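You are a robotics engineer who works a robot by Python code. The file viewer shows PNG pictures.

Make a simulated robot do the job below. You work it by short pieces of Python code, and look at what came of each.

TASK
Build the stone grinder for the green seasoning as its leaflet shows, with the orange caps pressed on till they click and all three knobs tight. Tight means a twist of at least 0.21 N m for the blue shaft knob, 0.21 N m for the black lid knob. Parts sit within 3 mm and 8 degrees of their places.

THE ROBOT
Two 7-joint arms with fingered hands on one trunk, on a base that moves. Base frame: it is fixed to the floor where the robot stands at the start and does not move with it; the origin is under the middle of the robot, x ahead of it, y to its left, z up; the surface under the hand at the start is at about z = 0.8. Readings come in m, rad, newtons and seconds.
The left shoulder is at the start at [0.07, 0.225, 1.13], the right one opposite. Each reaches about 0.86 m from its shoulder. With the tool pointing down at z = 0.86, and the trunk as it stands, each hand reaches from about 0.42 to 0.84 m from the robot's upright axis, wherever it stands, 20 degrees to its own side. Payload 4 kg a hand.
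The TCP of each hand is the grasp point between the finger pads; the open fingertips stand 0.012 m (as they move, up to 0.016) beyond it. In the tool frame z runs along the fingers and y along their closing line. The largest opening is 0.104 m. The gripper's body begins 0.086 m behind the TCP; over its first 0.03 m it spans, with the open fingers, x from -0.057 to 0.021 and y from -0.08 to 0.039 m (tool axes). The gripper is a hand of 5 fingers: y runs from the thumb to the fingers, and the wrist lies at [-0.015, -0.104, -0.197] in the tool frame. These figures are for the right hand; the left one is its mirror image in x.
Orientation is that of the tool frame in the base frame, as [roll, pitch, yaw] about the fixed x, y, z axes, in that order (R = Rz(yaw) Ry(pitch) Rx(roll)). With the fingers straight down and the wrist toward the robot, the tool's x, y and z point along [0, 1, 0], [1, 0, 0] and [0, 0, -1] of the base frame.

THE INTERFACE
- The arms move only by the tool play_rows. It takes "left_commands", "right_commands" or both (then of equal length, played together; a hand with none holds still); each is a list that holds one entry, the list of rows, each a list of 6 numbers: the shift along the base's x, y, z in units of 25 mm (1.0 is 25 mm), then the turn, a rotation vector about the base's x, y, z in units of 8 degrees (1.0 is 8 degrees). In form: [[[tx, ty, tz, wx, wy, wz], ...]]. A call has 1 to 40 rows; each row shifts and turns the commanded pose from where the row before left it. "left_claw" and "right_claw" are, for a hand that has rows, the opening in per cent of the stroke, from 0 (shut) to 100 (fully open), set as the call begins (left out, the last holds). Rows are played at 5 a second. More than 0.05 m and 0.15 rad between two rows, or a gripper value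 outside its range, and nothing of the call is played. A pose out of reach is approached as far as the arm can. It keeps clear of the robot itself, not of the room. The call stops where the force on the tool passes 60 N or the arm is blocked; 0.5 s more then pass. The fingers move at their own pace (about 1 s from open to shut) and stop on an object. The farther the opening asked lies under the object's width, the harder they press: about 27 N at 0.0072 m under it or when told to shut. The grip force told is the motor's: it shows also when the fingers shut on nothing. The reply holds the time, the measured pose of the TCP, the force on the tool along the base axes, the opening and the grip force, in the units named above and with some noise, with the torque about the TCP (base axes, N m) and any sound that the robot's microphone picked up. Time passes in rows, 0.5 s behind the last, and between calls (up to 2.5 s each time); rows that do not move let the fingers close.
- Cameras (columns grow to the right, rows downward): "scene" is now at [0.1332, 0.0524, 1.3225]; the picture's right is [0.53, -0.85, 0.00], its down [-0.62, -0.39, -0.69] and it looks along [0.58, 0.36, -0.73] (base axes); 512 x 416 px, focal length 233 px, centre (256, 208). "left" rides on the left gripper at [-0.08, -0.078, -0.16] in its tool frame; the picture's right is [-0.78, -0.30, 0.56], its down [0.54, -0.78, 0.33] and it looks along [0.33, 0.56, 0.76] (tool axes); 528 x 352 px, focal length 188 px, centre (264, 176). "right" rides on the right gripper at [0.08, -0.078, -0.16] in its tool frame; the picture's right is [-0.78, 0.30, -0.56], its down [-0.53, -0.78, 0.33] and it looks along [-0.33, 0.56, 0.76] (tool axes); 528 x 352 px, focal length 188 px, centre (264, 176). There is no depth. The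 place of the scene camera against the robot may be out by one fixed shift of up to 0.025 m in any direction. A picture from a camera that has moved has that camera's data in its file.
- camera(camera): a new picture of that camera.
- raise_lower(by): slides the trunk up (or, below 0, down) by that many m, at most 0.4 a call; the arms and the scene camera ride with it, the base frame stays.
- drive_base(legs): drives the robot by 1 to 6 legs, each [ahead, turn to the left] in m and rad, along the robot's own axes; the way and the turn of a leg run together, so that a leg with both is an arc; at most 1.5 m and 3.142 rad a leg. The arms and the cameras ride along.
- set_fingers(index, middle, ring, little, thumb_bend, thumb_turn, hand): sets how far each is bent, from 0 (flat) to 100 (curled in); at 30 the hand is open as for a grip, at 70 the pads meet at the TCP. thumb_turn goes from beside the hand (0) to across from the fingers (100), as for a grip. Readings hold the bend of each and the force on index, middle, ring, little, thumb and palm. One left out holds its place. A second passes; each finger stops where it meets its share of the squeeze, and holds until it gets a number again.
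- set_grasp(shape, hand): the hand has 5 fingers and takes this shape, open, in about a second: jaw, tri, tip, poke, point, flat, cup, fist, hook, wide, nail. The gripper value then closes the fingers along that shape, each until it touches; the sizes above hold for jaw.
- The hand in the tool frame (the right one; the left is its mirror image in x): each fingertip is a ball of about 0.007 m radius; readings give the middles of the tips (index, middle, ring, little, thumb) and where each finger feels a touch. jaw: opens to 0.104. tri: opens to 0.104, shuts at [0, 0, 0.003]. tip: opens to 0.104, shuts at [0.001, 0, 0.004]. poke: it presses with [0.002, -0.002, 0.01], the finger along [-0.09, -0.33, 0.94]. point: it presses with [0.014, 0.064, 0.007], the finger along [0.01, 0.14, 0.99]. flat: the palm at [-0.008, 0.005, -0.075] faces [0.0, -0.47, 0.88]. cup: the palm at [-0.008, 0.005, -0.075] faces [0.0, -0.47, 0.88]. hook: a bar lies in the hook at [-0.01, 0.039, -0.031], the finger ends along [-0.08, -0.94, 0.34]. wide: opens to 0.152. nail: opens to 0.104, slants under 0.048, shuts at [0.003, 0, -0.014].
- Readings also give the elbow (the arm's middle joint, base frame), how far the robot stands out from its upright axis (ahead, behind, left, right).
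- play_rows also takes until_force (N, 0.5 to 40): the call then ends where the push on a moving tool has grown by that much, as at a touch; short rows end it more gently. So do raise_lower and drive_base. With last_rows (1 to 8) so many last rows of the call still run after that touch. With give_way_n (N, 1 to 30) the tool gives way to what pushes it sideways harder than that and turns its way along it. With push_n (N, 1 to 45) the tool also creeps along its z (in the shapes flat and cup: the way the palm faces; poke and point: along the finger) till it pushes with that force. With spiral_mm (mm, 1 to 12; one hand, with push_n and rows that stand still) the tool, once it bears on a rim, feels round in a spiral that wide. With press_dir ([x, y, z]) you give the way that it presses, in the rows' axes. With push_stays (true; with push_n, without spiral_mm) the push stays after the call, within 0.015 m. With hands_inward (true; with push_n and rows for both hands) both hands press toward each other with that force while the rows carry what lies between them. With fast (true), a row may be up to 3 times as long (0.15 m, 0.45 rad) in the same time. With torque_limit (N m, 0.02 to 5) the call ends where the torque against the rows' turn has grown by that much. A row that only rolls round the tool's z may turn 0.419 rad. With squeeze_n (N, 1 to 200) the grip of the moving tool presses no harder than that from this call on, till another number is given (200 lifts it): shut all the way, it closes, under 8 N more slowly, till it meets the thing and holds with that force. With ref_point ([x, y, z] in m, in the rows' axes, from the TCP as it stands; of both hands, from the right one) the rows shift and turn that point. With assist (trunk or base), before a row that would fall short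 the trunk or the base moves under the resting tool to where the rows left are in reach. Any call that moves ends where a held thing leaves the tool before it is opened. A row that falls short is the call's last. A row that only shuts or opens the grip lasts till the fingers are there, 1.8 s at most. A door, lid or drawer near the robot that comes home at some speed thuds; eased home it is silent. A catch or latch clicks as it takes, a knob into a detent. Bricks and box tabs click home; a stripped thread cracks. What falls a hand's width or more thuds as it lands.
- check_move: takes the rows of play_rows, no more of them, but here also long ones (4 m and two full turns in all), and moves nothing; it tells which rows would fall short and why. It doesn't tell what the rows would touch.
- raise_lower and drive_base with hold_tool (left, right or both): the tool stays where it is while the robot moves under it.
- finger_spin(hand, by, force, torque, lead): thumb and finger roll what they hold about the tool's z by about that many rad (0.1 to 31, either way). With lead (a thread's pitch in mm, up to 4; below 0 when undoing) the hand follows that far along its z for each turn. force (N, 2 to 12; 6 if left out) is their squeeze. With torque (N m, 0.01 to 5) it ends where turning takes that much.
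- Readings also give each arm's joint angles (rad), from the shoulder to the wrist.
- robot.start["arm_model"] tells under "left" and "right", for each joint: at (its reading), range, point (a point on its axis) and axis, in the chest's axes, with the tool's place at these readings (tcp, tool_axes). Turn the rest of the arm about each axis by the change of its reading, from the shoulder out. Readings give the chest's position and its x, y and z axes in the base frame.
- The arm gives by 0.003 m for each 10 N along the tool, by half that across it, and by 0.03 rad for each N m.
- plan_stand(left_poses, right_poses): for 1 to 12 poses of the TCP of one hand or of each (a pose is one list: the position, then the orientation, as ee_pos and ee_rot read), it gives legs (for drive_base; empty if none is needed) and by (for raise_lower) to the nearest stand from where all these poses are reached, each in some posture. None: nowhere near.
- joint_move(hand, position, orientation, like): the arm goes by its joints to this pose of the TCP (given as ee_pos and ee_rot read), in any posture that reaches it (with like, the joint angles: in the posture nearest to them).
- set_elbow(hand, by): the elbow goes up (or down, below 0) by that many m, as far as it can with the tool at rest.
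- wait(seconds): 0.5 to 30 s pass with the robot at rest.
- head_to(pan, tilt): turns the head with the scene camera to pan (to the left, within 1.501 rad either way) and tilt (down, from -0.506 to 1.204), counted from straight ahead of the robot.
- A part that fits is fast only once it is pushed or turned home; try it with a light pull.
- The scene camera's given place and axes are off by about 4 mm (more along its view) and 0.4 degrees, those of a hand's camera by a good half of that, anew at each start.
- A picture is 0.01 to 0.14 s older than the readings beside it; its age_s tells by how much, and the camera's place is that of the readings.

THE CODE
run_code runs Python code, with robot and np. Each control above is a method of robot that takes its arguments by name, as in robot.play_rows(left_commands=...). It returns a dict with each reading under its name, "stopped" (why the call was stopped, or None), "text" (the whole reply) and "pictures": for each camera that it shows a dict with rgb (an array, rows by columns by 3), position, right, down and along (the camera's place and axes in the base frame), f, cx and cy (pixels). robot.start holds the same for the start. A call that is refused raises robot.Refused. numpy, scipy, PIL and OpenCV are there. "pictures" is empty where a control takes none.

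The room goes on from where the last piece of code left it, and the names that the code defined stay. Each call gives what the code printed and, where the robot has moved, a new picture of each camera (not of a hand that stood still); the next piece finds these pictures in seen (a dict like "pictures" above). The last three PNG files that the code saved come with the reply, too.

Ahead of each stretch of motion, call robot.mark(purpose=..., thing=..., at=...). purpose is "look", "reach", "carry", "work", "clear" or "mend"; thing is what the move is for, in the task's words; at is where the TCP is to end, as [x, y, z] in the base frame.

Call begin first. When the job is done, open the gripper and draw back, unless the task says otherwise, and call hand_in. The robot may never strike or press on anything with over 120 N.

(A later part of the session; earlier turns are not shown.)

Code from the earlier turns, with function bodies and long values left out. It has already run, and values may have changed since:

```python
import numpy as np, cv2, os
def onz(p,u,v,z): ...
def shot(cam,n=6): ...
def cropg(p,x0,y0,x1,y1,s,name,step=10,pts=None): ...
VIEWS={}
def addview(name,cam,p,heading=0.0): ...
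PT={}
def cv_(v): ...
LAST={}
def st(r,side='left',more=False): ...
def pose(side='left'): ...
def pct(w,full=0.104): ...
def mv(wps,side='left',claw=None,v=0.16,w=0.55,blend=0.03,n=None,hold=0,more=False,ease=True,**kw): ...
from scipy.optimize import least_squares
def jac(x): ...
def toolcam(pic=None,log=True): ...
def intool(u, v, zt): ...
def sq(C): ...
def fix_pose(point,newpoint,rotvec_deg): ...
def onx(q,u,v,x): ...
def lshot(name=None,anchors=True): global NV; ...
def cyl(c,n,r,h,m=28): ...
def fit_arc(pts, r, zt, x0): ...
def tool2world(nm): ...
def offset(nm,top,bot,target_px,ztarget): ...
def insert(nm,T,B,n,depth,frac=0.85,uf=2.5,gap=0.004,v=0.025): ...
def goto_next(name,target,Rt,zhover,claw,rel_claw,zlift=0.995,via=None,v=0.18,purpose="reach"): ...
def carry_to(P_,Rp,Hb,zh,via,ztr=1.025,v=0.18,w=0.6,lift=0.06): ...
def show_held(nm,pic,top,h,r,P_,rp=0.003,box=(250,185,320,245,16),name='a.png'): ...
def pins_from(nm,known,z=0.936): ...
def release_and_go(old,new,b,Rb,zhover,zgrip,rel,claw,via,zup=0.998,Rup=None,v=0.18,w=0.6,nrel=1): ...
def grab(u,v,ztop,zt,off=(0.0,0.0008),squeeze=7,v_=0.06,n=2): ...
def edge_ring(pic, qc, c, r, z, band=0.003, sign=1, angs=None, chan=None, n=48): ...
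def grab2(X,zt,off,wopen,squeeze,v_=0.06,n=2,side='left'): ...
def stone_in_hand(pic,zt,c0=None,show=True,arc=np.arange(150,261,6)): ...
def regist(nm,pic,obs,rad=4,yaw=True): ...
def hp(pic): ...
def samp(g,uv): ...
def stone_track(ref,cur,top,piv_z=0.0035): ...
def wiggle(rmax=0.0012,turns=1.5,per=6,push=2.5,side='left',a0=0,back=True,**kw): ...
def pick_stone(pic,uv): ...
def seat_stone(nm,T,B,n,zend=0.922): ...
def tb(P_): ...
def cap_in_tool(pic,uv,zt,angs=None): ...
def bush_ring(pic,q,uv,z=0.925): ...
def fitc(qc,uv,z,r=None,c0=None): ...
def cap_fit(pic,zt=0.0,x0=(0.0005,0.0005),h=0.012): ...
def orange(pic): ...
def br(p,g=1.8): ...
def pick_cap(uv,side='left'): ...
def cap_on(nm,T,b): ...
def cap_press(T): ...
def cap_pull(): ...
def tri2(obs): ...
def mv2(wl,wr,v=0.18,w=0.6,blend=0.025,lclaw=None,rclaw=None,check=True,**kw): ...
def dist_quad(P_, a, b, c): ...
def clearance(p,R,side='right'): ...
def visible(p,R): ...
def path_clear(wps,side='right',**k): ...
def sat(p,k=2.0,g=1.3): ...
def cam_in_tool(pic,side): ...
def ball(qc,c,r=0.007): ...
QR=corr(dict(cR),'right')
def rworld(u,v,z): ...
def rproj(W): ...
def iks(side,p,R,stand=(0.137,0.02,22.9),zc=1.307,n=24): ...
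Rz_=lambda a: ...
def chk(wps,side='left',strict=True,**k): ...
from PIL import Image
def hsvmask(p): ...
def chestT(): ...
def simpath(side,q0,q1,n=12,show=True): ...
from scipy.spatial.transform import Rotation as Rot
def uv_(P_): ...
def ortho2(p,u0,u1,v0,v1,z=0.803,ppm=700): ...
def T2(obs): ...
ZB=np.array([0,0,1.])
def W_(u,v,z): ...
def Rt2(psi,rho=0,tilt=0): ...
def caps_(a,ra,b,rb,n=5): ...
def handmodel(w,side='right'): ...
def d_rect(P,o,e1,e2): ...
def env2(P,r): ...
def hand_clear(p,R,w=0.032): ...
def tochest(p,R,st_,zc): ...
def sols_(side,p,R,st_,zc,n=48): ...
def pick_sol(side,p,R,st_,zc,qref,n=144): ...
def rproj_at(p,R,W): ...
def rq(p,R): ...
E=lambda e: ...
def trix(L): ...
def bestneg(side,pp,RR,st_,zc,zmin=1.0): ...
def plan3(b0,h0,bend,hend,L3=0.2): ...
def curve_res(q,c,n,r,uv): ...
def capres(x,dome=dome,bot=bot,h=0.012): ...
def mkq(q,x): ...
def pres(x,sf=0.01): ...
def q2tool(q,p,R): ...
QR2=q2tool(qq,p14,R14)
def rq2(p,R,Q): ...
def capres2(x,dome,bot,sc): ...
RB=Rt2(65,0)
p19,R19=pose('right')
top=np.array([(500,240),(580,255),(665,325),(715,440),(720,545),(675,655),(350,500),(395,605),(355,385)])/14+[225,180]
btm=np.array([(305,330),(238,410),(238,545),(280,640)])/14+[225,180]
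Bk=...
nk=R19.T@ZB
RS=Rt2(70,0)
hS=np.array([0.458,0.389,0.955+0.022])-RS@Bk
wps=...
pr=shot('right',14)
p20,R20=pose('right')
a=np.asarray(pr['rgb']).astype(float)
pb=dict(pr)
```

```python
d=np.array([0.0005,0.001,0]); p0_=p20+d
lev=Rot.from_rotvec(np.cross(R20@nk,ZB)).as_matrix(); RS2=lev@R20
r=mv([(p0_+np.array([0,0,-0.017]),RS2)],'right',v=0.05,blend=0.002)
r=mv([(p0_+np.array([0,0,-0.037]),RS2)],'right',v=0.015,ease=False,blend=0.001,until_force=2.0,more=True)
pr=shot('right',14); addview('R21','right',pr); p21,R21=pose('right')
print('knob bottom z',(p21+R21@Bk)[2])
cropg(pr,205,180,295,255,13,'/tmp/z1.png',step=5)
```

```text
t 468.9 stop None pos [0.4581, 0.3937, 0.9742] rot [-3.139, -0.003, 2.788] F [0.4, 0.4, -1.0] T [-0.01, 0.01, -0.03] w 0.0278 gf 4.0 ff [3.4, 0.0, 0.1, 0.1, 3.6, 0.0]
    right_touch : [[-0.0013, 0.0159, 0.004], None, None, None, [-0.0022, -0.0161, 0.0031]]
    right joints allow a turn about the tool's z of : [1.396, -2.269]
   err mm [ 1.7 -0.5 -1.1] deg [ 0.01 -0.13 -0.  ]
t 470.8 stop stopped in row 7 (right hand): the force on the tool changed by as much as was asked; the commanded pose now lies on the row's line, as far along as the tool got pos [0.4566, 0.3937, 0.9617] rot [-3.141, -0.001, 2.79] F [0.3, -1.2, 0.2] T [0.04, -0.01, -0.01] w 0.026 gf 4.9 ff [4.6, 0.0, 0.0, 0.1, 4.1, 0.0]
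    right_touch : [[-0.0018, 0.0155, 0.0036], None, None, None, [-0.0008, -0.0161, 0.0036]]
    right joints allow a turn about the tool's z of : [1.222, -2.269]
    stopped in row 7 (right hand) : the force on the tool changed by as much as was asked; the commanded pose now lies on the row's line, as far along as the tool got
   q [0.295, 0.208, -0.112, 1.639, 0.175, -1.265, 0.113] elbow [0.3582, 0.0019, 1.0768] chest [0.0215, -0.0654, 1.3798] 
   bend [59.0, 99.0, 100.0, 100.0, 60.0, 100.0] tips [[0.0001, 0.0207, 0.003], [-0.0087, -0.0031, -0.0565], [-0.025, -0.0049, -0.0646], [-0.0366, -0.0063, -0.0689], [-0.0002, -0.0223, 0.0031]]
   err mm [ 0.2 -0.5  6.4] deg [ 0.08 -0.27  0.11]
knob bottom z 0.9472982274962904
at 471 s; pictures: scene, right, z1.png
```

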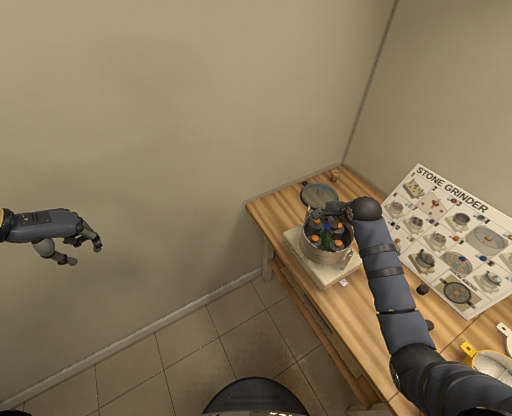

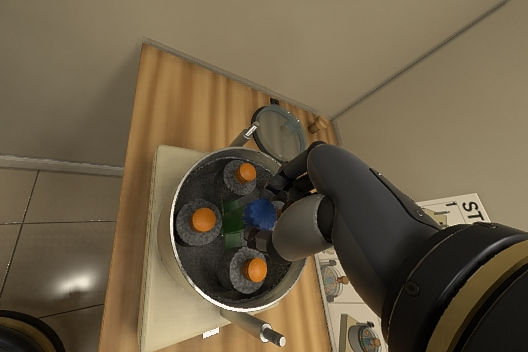

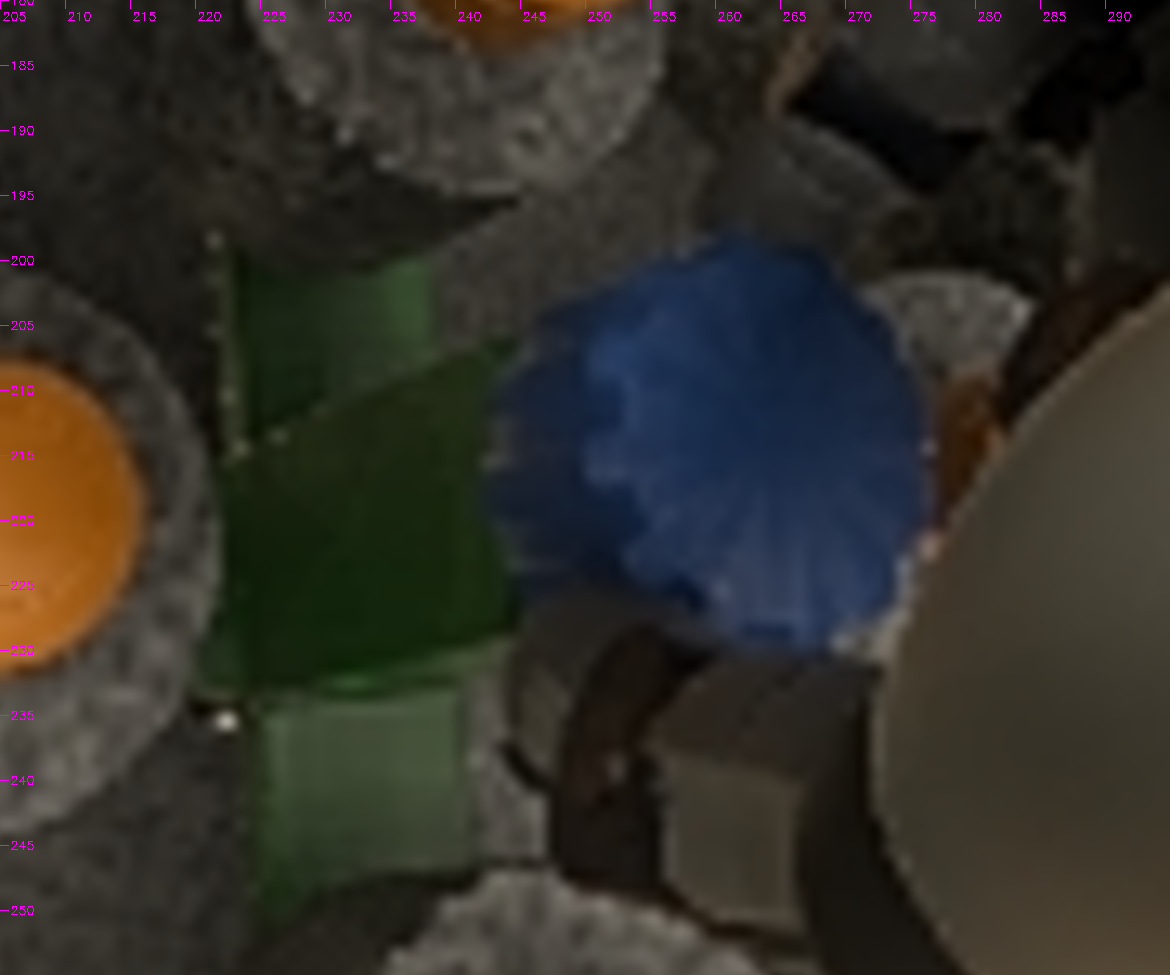

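```python
robot.mark(purpose="work", thing="blue shaft knob", at=[0.4566,0.3937,0.956])
r=robot.finger_spin(hand='right',by=12.5,force=8,torque=0.28,lead=2.0)
print(r['text'])
pr=shot('right',14); addview('R22','right',pr); p22,R22=pose('right')
cropg(pr,205,180,295,255,13,'/tmp/z1.png',step=5)
```

```text
t: 508.8
left_ee_pos: [-0.1738, 0.4278, 1.1293]
left_ee_rot: [3.137, 0.008, 1.904]
left_force: [-0.4, 0.0, -0.4]
left_ft_torque: [0.0, 0.0, -0.02]
left_grip_width: 0.0327
left_gripper_force: 0.1
left_shape: tip
left_bend: [57.0, 93.0, 95.0, 96.0, 57.0, 100.0]
left_finger forces: [0.1, 0.0, 0.0, 0.0, 0.0, 0.1]
left_fingertips: [[-0.0004, 0.023, 0.004], [0.0095, -0.0042, -0.0462], [0.0248, -0.007, -0.0549], [0.0358, -0.0079, -0.0621], [-0.0007, -0.0237, 0.0034]]
left_joint angles: [0.735, 1.731, -1.002, 2.105, 1.96, -0.733, -0.686]
left_elbow: [-0.4768, 0.1851, 1.4133]
right_ee_pos: [0.4562, 0.3933, 0.958]
right_ee_rot: [-3.139, -0.001, 2.79]
right_force: [-0.2, 0.9, 0.6]
right_ft_torque: [0.0, 0.01, 0.01]
right_grip_width: 0.0338
right_gripper_force: 0.0
right_shape: tip
right_bend: [57.0, 94.0, 96.0, 97.0, 59.0, 100.0]
right_finger forces: [0.0, 0.1, 0.0, 0.1, 0.1, 0.1]
right_fingertips: [[0.0068, 0.0238, 0.004], [-0.008, -0.0037, -0.0486], [-0.0246, -0.0058, -0.0565], [-0.0364, -0.007, -0.0642], [-0.0074, -0.025, 0.003]]
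right_joint angles: [0.29, 0.208, -0.112, 1.628, 0.173, -1.253, 0.112]
right_elbow: [0.3588, 0.0023, 1.0764]
trunk travel left (down, up): [-0.875, 0.065]
robot x, y, heading: [0.0213, -0.0677, 1.206]
stands out: [0.633, 0.27, 0.62, 0.35]
chest position: [0.0218, -0.0657, 1.3798]
chest axes: [[0.3595, 0.9332, 0.0], [-0.9332, 0.3595, -0.0001], [-0.0001, 0.0001, 1.0]]
head pan, tilt: [0.002, 0.85]
fingers rolled: 12.584
strokes: 19
at 509 s; pictures: scene, right, z1.png
```

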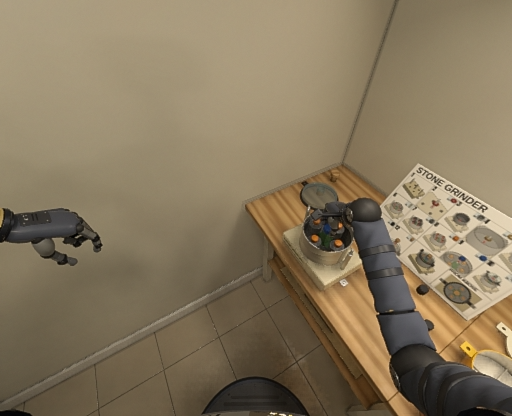

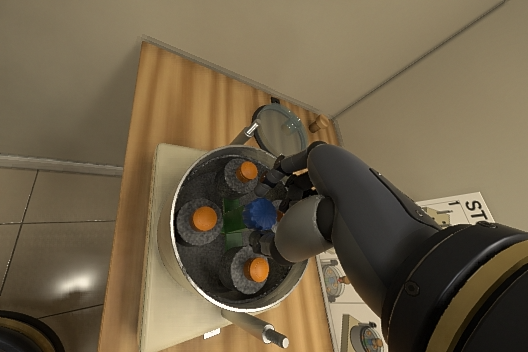

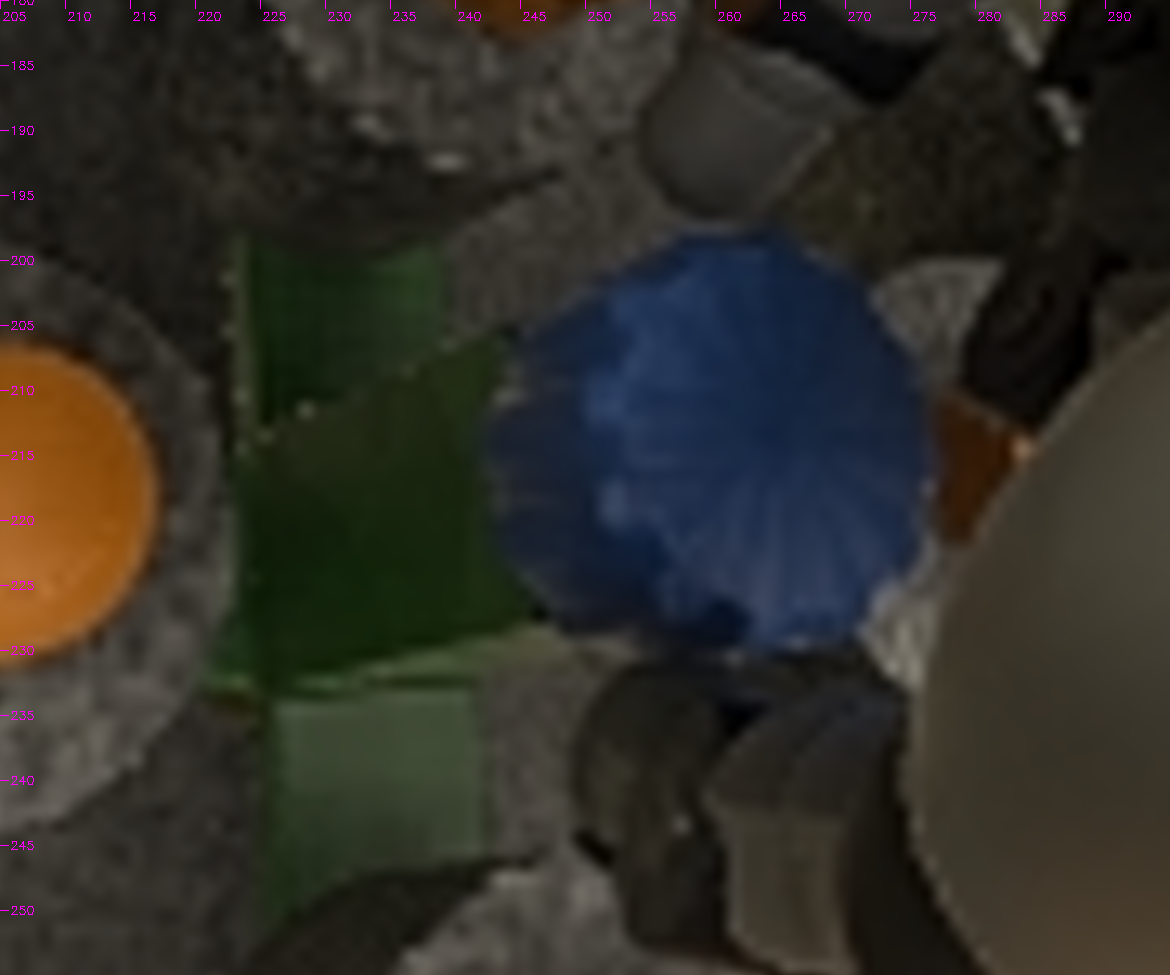

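```python
r=robot.finger_spin(hand='right',by=12.5,force=8,torque=0.28,lead=2.0)
print('\n'.join(l for l in r['text'].split('\n') if not l.startswith('left_')))
pr=shot('right',14); addview('R23','right',pr); p23,R23=pose('right')
cropg(pr,205,180,295,255,13,'/tmp/z1.png',step=5)
```

```text
t: 579.9
right_ee_pos: [0.4622, 0.4049, 0.9547]
right_ee_rot: [3.138, -0.022, -2.191]
right_force: [-0.4, 0.7, 0.1]
right_mean force: [-0.18, 0.26, 0.16]
right_ft_torque: [-0.01, -0.01, 0.01]
right_grip_width: 0.1025
right_gripper_force: 0.0
right_shape: tip
right_bend: [31.0, 93.0, 95.0, 97.0, 30.0, 97.0]
right_finger forces: [0.0, 0.1, 0.0, 0.0, 0.1, 0.0]
right_fingertips: [[-0.0005, 0.0576, 0.0035], [-0.0088, -0.0037, -0.0472], [-0.025, -0.007, -0.0555], [-0.0374, -0.0084, -0.0622], [0.0001, -0.06, 0.0018]]
right_joint angles: [0.829, 0.6, -0.831, 1.014, 1.564, -1.213, -1.239]
right_elbow: [0.4988, 0.0573, 1.2026]
trunk travel left (down, up): [-0.874, 0.066]
robot x, y, heading: [0.0212, -0.0677, 1.206]
stands out: [0.664, 0.27, 0.62, 0.476]
chest position: [0.0225, -0.0651, 1.379]
chest axes: [[0.3596, 0.9331, -0.0001], [-0.9331, 0.3596, -0.0001], [0.0, 0.0002, 1.0]]
head pan, tilt: [0.002, 0.85]
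fingers rolled: 6.685
strokes: 9
at 580 s; pictures: scene, right, z1.png
```

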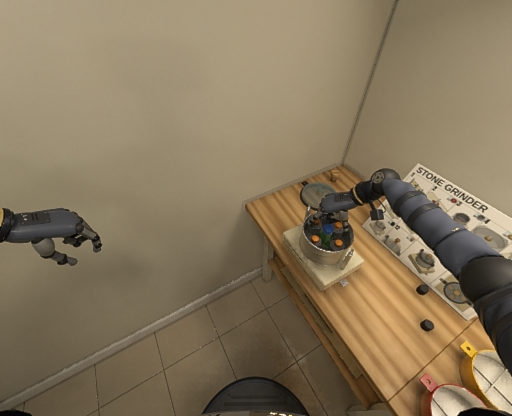

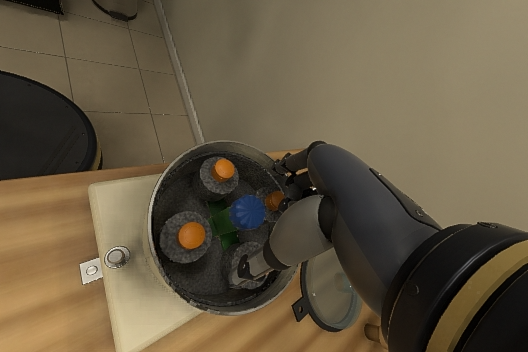

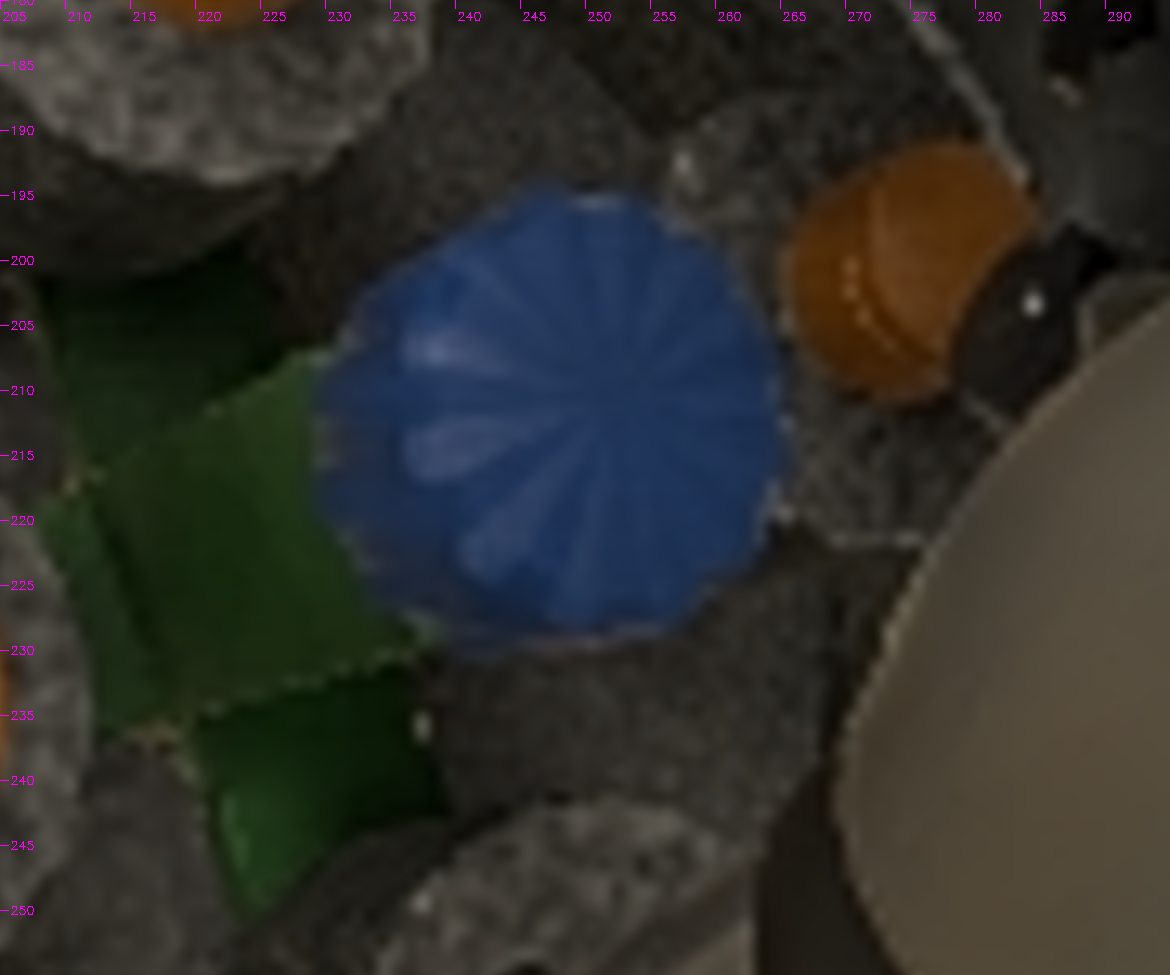

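```python
print(r['stopped']); print([k for k in r.keys()]); print(r['text'][:300])
a=np.asarray(pr['rgb']).astype(float); pb=dict(pr); pb['rgb']=(255*(a/255)**0.7).clip(0,255).astype(np.uint8)
cropg(pb,70,125,370,345,5,'/tmp/z1.png',step=10)
ps=shot('scene',10); cropg(ps,270,165,400,295,9,'/tmp/z2.png',step=10)
```

```text
None
['stopped', 'text', 't', 'left_ee_pos', 'left_ee_rot', 'left_force', 'left_mean force', 'left_ft_torque', 'left_grip_width', 'left_gripper_force', 'left_shape', 'left_bend', 'left_finger forces', 'left_fingertips', 'left_joint angles', 'left_elbow', 'right_ee_pos', 'right_ee_rot', 'right_force', 'right_mean force', 'right_ft_torque', 'right_grip_width', 'right_gripper_force', 'right_shape', 'right_bend', 'right_finger forces', 'right_fingertips', 'right_joint angles', 'right_elbow', 'trunk travel left (down, up)', 'robot x, y, heading', 'stands out', 'chest position', 'chest axes', 'head pan, tilt', 'fingers rolled', 'strokes', 'pictures']
t: 579.9
left_ee_pos: [-0.1737, 0.4279, 1.1292]
left_ee_rot: [3.137, 0.008, 1.904]
left_force: [-0.4, 0.3, -0.2]
left_mean force: [0.14, 0.16, 0.05]
left_ft_torque: [0.02, 0.02, 0.05]
left_grip_width: 0.0325
left_gripper_force: 0.0
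left_shape: tip
left_bend: [57.0, 93.0, 95.0, 96.0, 57.0, 100.0]
lef
at 580 s; pictures: z1.png, z2.png
```

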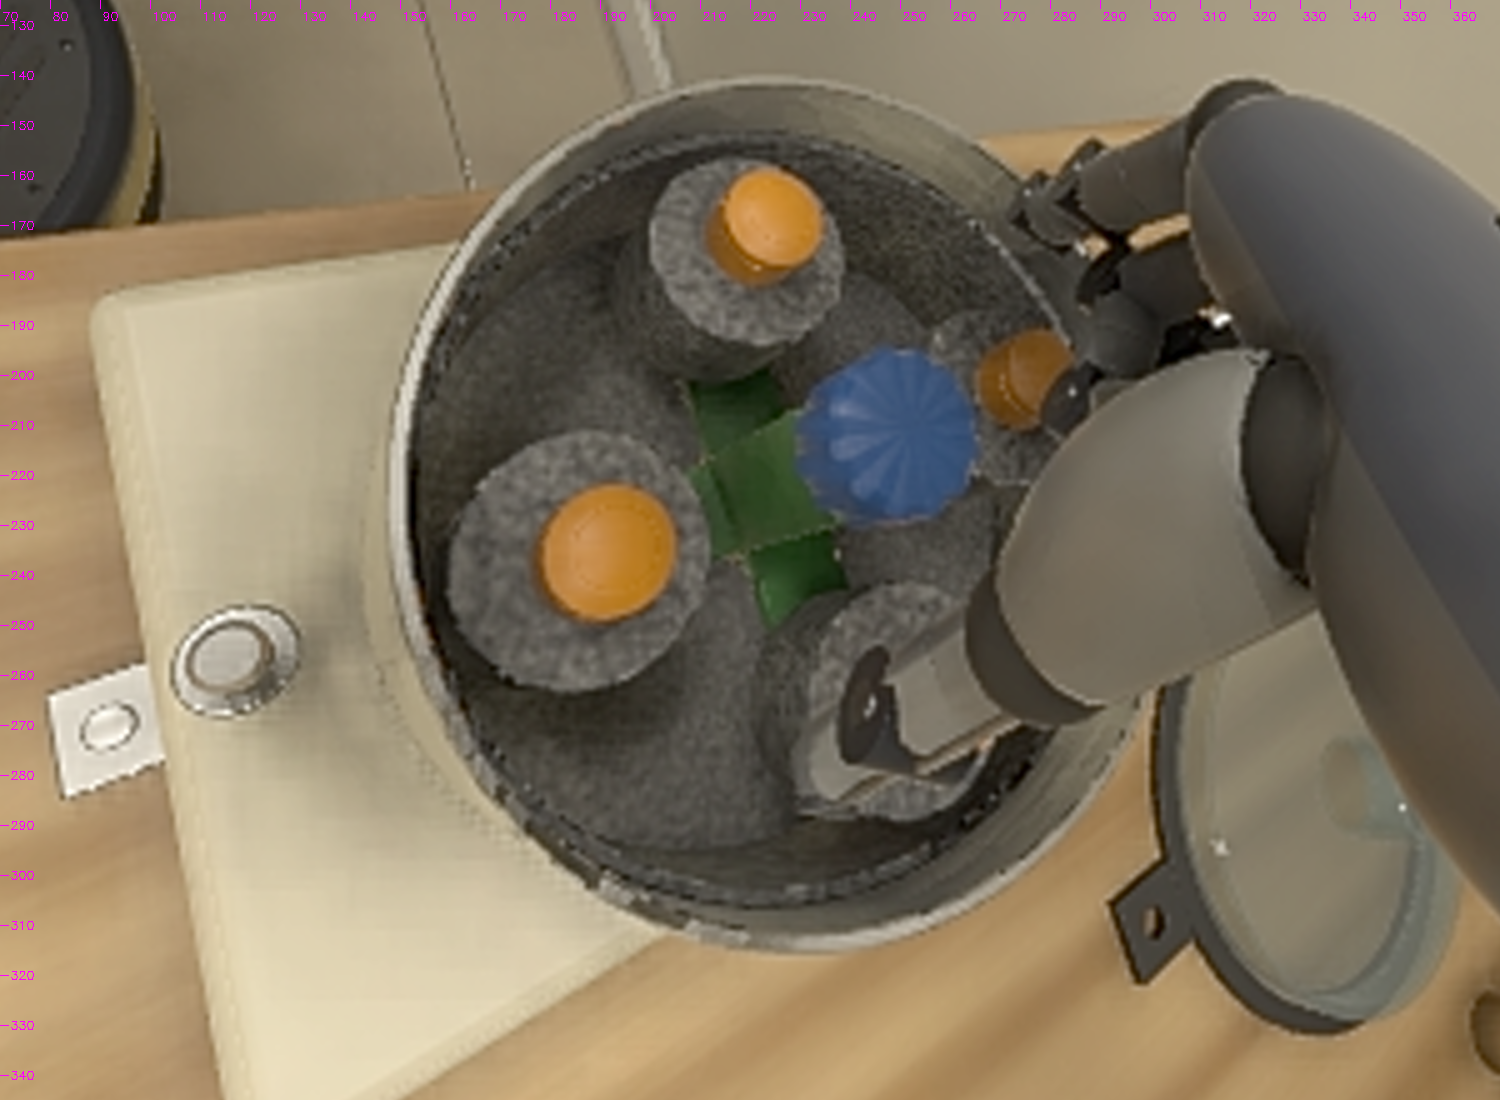

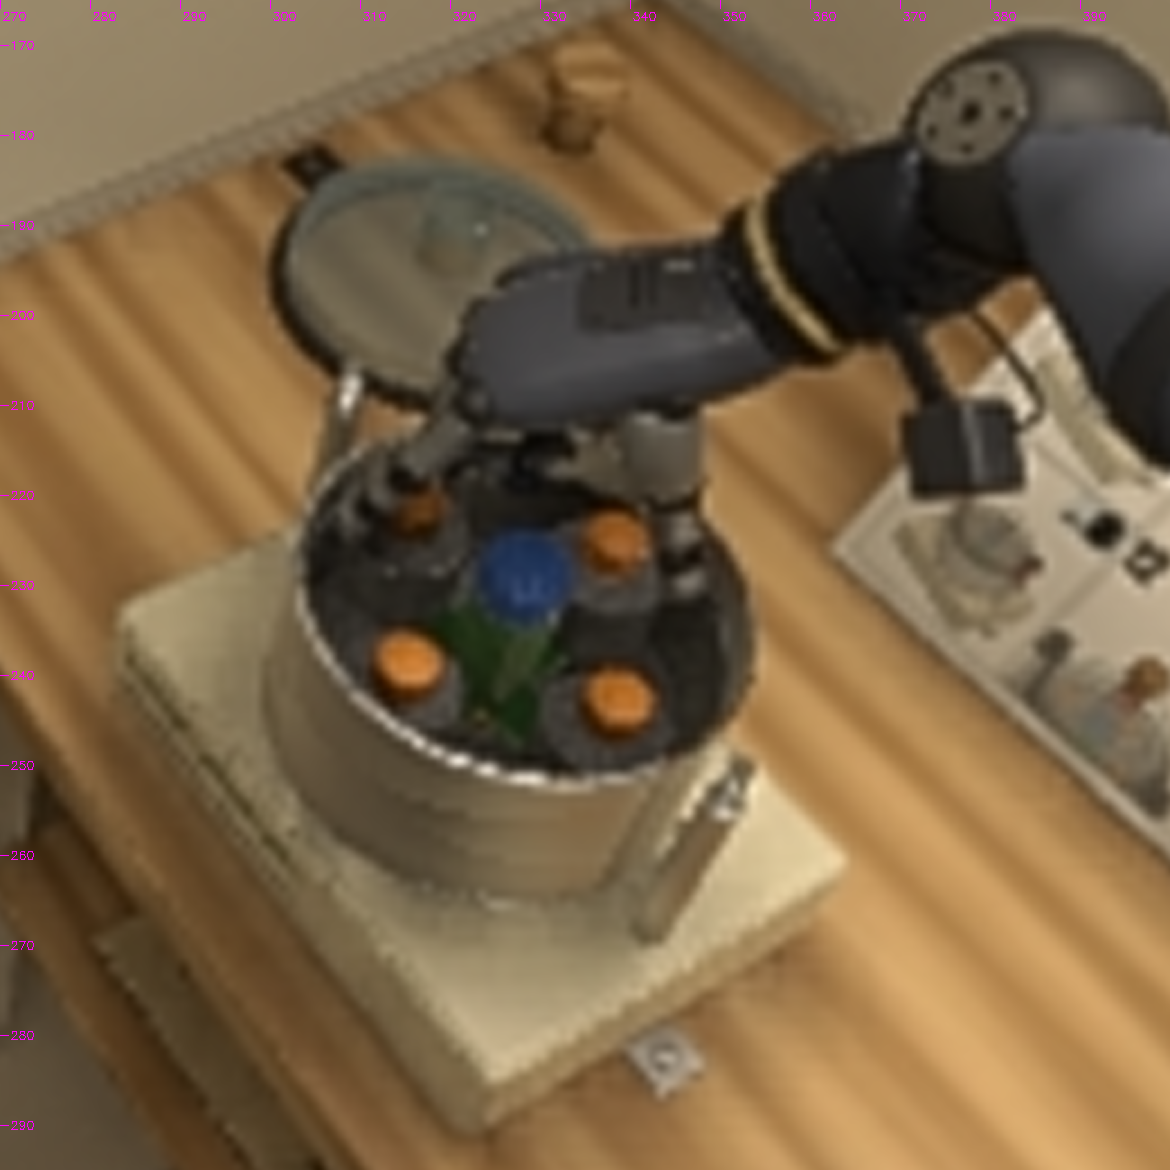

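```python
top=np.array([(545,185),(620,195),(705,250),(770,350),(792,460),(765,555),(690,622),(575,628),(470,560),(408,455),(402,345),(450,255)])/13+[205,180]
btm=np.array([(360,300),(312,400),(315,500),(375,605),(470,658)])/13+[205,180]
for nm,Q in [('old',QR),('new',QR2)]:
    q=rq2(p23,R23,Q)
    for zt in [0.9575]:
        s=least_squares(lambda y:np.r_[curve_res(q,np.array([y[0],y[1],zt]),ZB,y[2],top),curve_res(q,np.array([y[0],y[1],zt-0.0167]),ZB,y[2],btm)],[0.457,0.39,0.016],x_scale=1e-3)
        print(nm,np.round(s.x,4),np.round(s.fun,1))
    print('  postR top',onz(q,115.3,256.3,0.968),'caps',[np.round(onz(q,u,v,0.943),4) for u,v in [(192,235),(224.3,168.3)]])
```

```text
old [0.4468 0.3948 0.0168] [ 0.6  0.  -0.5 -0.5  0.1  0.4  0.3 -0.2 -0.3  0.2  0.3 -0.2 -0.2 -0.1 -0.  -0.  -0.1]
  postR top [0.3513 0.3517 0.968 ] caps [array([0.398 , 0.3699, 0.943 ]), array([0.4198, 0.44  , 0.943 ])]
new [0.4468 0.3929 0.0171] [ 0.7  0.  -0.6 -0.5  0.2  0.5  0.2 -0.4 -0.5  0.1  0.3 -0.1 -0.2 -0.1  0.1  0.1  0.1]
  postR top [0.3489 0.3506 0.968 ] caps [array([0.3968, 0.3681, 0.943 ]), array([0.4195, 0.4386, 0.943 ])]
at 580 s; pictures: none, as the robot has not moved
```

```python
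st(r,'right'); p23,R23=pose('right')
for nm,Q in [('old',QR),('new',QR2)]:
    q=rq2(p23,R23,Q)
    for zt in [0.9575]:
        s=least_squares(lambda y:np.r_[curve_res(q,np.array([y[0],y[1],zt]),ZB,y[2],top),curve_res(q,np.array([y[0],y[1],zt-0.0167]),ZB,y[2],btm)],[0.457,0.39,0.016],x_scale=1e-3)
        print(nm,np.round(s.x,4),np.round(s.fun,1))
    print('  postR top',onz(q,115.3,256.3,0.968),'caps',[np.round(onz(q,u,v,0.943),4) for u,v in [(192,235),(224.3,168.3)]])
```

```text
t 579.9 stop None pos [0.4622, 0.4049, 0.9547] rot [3.138, -0.022, -2.191] F [-0.4, 0.7, 0.1] T [-0.01, -0.01, 0.01] w 0.1025 gf 0.0 ff [0.0, 0.1, 0.0, 0.0, 0.1, 0.0]
    left_mean force : [0.14, 0.16, 0.05]
    right_mean force : [-0.18, 0.26, 0.16]
    fingers rolled : 6.685
    strokes : 9
old [0.4594 0.3916 0.016 ] [ 0.7  0.1 -0.5 -0.6  0.   0.4  0.4  0.  -0.2  0.2  0.3 -0.3  0.1 -0.2 -0.1 -0.2 -0.2]
  postR top [0.4751 0.2926 0.968 ] caps [array([0.4697, 0.3403, 0.943 ]), array([0.41  , 0.3787, 0.943 ])]
new [0.461  0.3911 0.0163] [ 0.7  0.1 -0.6 -0.6  0.1  0.5  0.3 -0.2 -0.4  0.   0.2 -0.2 -0.  -0.1 -0.  -0.  -0. ]
  postR top [0.4754 0.29   0.968 ] caps [array([0.471 , 0.3387, 0.943 ]), array([0.4111, 0.378 , 0.943 ])]
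at 580 s; pictures: none, as the robot has not moved
```

```python
robot.mark(purpose="work", thing="blue shaft knob", at=[0.4603,0.3913,0.9535])
RK=Rt2(144.5,0); KS=np.array([0.4603,0.3913,0.954])-RK@np.array([-0.0005,-0.001,0])
r=mv([(KS+np.array([0,0,0.001]),RK)],'right',v=0.05,blend=0.002,claw=pct(0.06))
r=mv([(KS,RK)],'right',v=0.05,blend=0.002,claw=pct(0.04),n=1)
r=robot.play_rows(right_commands=[[[0.0]*6]*4],right_claw=0,squeeze_n=26); st(r,'right',True)
pr=shot('right',14); addview('R24','right',pr); p24,R24=pose('right')
cropg(pr,205,180,295,255,13,'/tmp/z1.png',step=5)
```

```text
t 581.2 stop None pos [0.4583, 0.3905, 0.9564] rot [3.141, -0.003, -2.192] F [0.2, 0.2, -0.3] T [0.0, 0.0, -0.05] w 0.0577 gf 0.2 ff [0.1, 0.0, 0.0, 0.0, 0.1, 0.1]
    right joints allow a turn about the tool's z of : [3.84, -0.873]
   err mm [-0.9 -1.   1.4] deg [-0.12  0.13 -0.09]
t 581.9 stop None pos [0.4594, 0.3914, 0.9549] rot [3.14, -0.004, -2.192] F [-0.3, -0.3, 0.1] T [-0.01, -0.01, 0.04] w 0.0441 gf 2.7 ff [0.0, 0.1, 0.0, 0.0, 0.0, 0.0]
    right joints allow a turn about the tool's z of : [3.84, -0.873]
   err mm [ 0.2 -0.1  0.9] deg [-0.13  0.21 -0.09]
t 583.7 stop None pos [0.4589, 0.3915, 0.9548] rot [3.14, -0.003, -2.192] F [-0.3, 2.8, 0.0] T [-0.01, 0.02, -0.06] w 0.0219 gf 26.4 ff [26.5, 0.0, 0.1, 0.1, 24.6, 0.0]
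    left_mean force : [0.1, 0.19, 0.02]
    right_mean force : [-0.92, 0.76, 0.11]
    right_touch : [[0.0004, 0.0156, 0.0036], None, None, None, [-0.0003, -0.0156, 0.0027]]
    right joints allow a turn about the tool's z of : [3.84, -0.873]
   q [0.782, 0.646, -0.824, 1.108, 1.552, -1.185, -1.208] elbow [0.5045, 0.0414, 1.1958] chest [0.0222, -0.0646, 1.379] 
   bend [60.0, 98.0, 100.0, 100.0, 59.0, 100.0] tips [[0.0, 0.0195, 0.004], [-0.0083, -0.004, -0.0548], [-0.0236, -0.0075, -0.0629], [-0.0356, -0.0071, -0.069], [0.0, -0.0202, 0.0032]]
at 584 s; pictures: scene, right, z1.png
```

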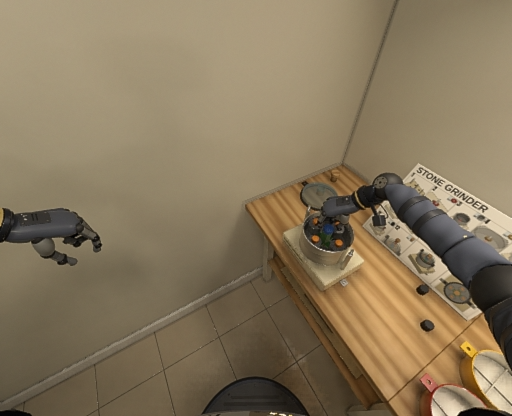

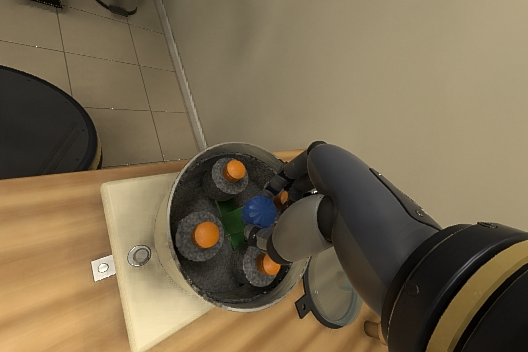

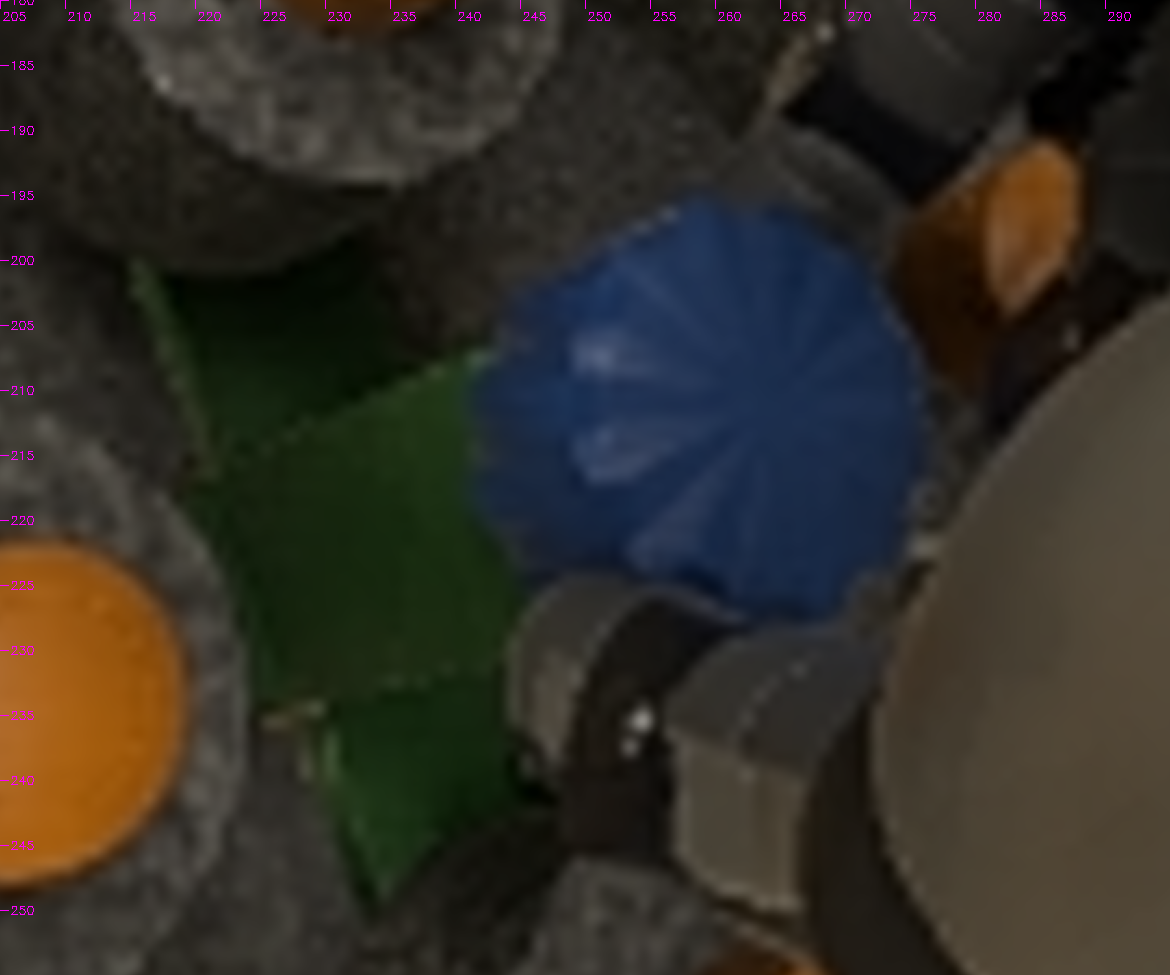

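```python
r=robot.play_rows(right_commands=[[[0,0,0,0,0,-0.3]]*20],torque_limit=0.27); st(r,'right',True)
pr=shot('right',10); addview('R25','right',pr); p25,R25=pose('right')
cropg(pr,205,180,295,255,13,'/tmp/z1.png',step=5)
print('psi',np.degrees(np.arctan2(R25[1,1],R25[0,1])))
```

```text
t 586.0 stop stopped in row 8 (right hand): the torque grew by the amount asked; the commanded pose is now the measured one pos [0.457, 0.3923, 0.9546] rot [3.14, -0.005, -2.472] F [-2.8, 0.7, -0.4] T [0.07, 0.05, 0.3] w 0.0216 gf 25.9 ff [29.0, 0.0, 0.0, 0.0, 26.9, 0.0]
    right_touch : [[0.0002, 0.0156, 0.0036], None, None, None, [-0.0033, -0.0157, 0.0022]]
    right joints allow a turn about the tool's z of : [3.665, -1.222]
    stopped in row 8 (right hand) : the torque grew by the amount asked; the commanded pose is now the measured one
   q [0.7, 0.71, -0.81, 1.281, 1.422, -1.012, -0.841] elbow [0.5119, 0.0125, 1.1894] chest [0.0223, -0.0648, 1.379] 
   bend [61.0, 100.0, 100.0, 100.0, 59.0, 100.0] tips [[0.0002, 0.0182, 0.0044], [-0.0078, -0.0023, -0.0583], [-0.0249, -0.0045, -0.0653], [-0.0368, -0.006, -0.0698], [-0.0045, -0.0207, 0.0012]]
psi 128.36437678353124
at 586 s; pictures: scene, right, z1.png
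```

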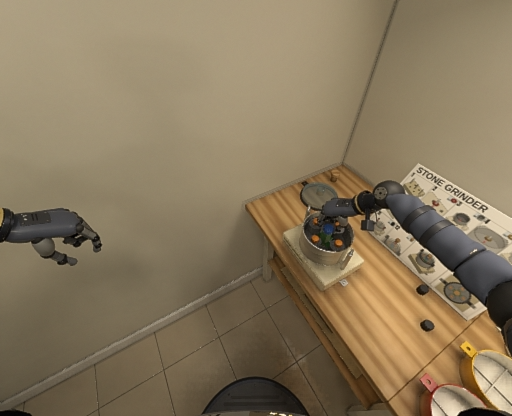

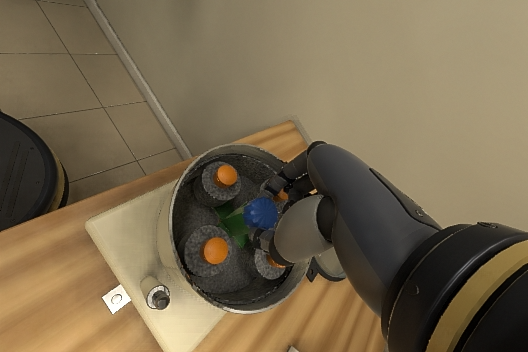

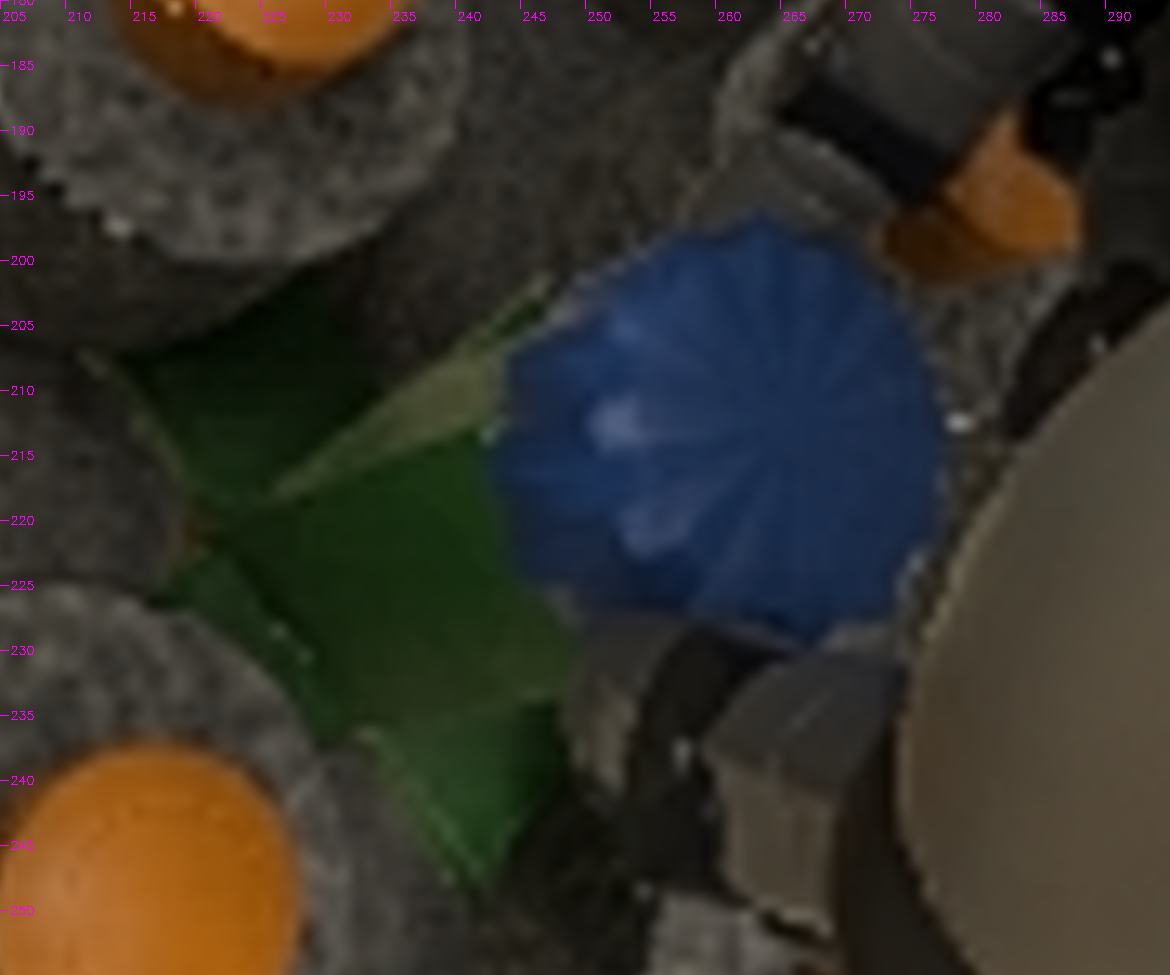

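```python
rc=robot.camera(camera='right'); print([k for k in rc.keys()]); print(rc['text'][:400])
Ts=[]
for i in range(3):
    r=robot.wait(seconds=0.5); Ts.append(r['right_ft_torque'])
st(r,'right'); print(Ts,np.mean(Ts,0))
```

```text
['stopped', 'text', 'taken', 'pictures']
taken
t 587.6 stop None pos [0.4576, 0.3925, 0.954] rot [3.141, -0.003, -2.472] F [0.2, 2.2, 0.7] T [-0.02, 0.05, 0.4] w 0.0214 gf 26.3 ff [27.5, 0.1, 0.0, 0.0, 26.7, 0.0]
    left_mean force : [-0.32, 0.2, -0.12]
    right_mean force : [-0.07, 2.09, 0.71]
    right_touch : [[-0.0001, 0.0157, 0.0045], None, None, None, [-0.0017, -0.0153, 0.0023]]
[[0.02, 0.05, 0.24], [-0.01, 0.06, 0.4], [-0.02, 0.05, 0.4]] [-0.0033  0.0533  0.3467]
at 588 s; pictures: scene
```

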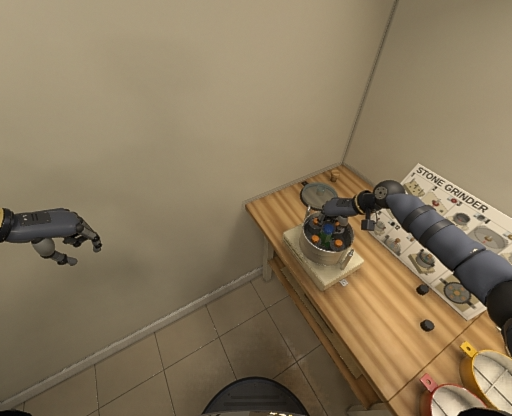

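```python
p,R=pose('right'); c,A=chestT()
park=c+A@np.array([0.53,-0.20,-0.25]); Rpk=Rt2(np.degrees(LAST['robot x, y, heading'][2])+45,0)
robot.mark(purpose="clear", thing="blue shaft knob", at=[float(x) for x in park])
r=robot.play_rows(right_commands=[[[0,0,0,0,0,0.6],[0,0,0,0,0,0]]],right_claw=pct(0.042)); st(r,'right')
p,R=pose('right')
wps=[(p+np.array([0,0,0.06]),R),(park,Rpk)]
chk(wps,'right',v=0.18,blend=0.03)
r=mv(wps,'right',v=0.18,blend=0.03,more=True)
pr=shot('right',14); addview('R26','right',pr); p26,R26=pose('right')
Image.fromarray(np.asarray(pr['rgb']).astype(np.uint8)).resize((528*3,352*3),Image.LANCZOS).save('/tmp/z3.png')
cropg(VIEWS['R20']['p'],235,95,335,180,12,'/tmp/z1.png',step=5)
cropg(VIEWS['R24']['p'],285,245,395,350,11,'/tmp/z2.png',step=5)
```

```text
t 588.4 stop None pos [0.4581, 0.3916, 0.9533] rot [3.139, -0.003, -2.403] F [-0.3, -0.1, -0.8] T [-0.02, 0.01, 0.0] w 0.0322 gf 0.1 ff [0.0, 0.0, 0.0, 0.0, 0.0, 0.0]
    right joints allow a turn about the tool's z of : [3.665, -1.047]
8 rows; every row is in reach
t 590.4 stop None pos [0.3997, 0.3587, 1.1286] rot [-3.14, 0.002, -2.719] F [-0.1, 0.1, 0.4] T [0.01, 0.0, 0.0] w 0.0424 gf 0.0 ff [0.0, 0.1, 0.1, 0.0, 0.1, 0.0]
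    right joints allow a turn about the tool's z of : [2.793, -2.967]
   q [0.813, 0.895, -0.744, 1.901, 1.215, -1.232, -0.038] elbow [0.5502, -0.012, 1.2397] chest [0.0225, -0.0651, 1.3789] 
   bend [53.0, 93.0, 95.0, 96.0, 52.0, 100.0] tips [[-0.0007, 0.0288, 0.0041], [-0.0092, -0.0041, -0.0461], [-0.0255, -0.0074, -0.0554], [-0.0374, -0.0075, -0.0613], [-0.0005, -0.0295, 0.0032]]
   err mm [-0.   0.8 -0.2] deg [-0.04 -0.14  0.11]
at 590 s; pictures: scene, right, z3.png, z1.png, z2.png
```

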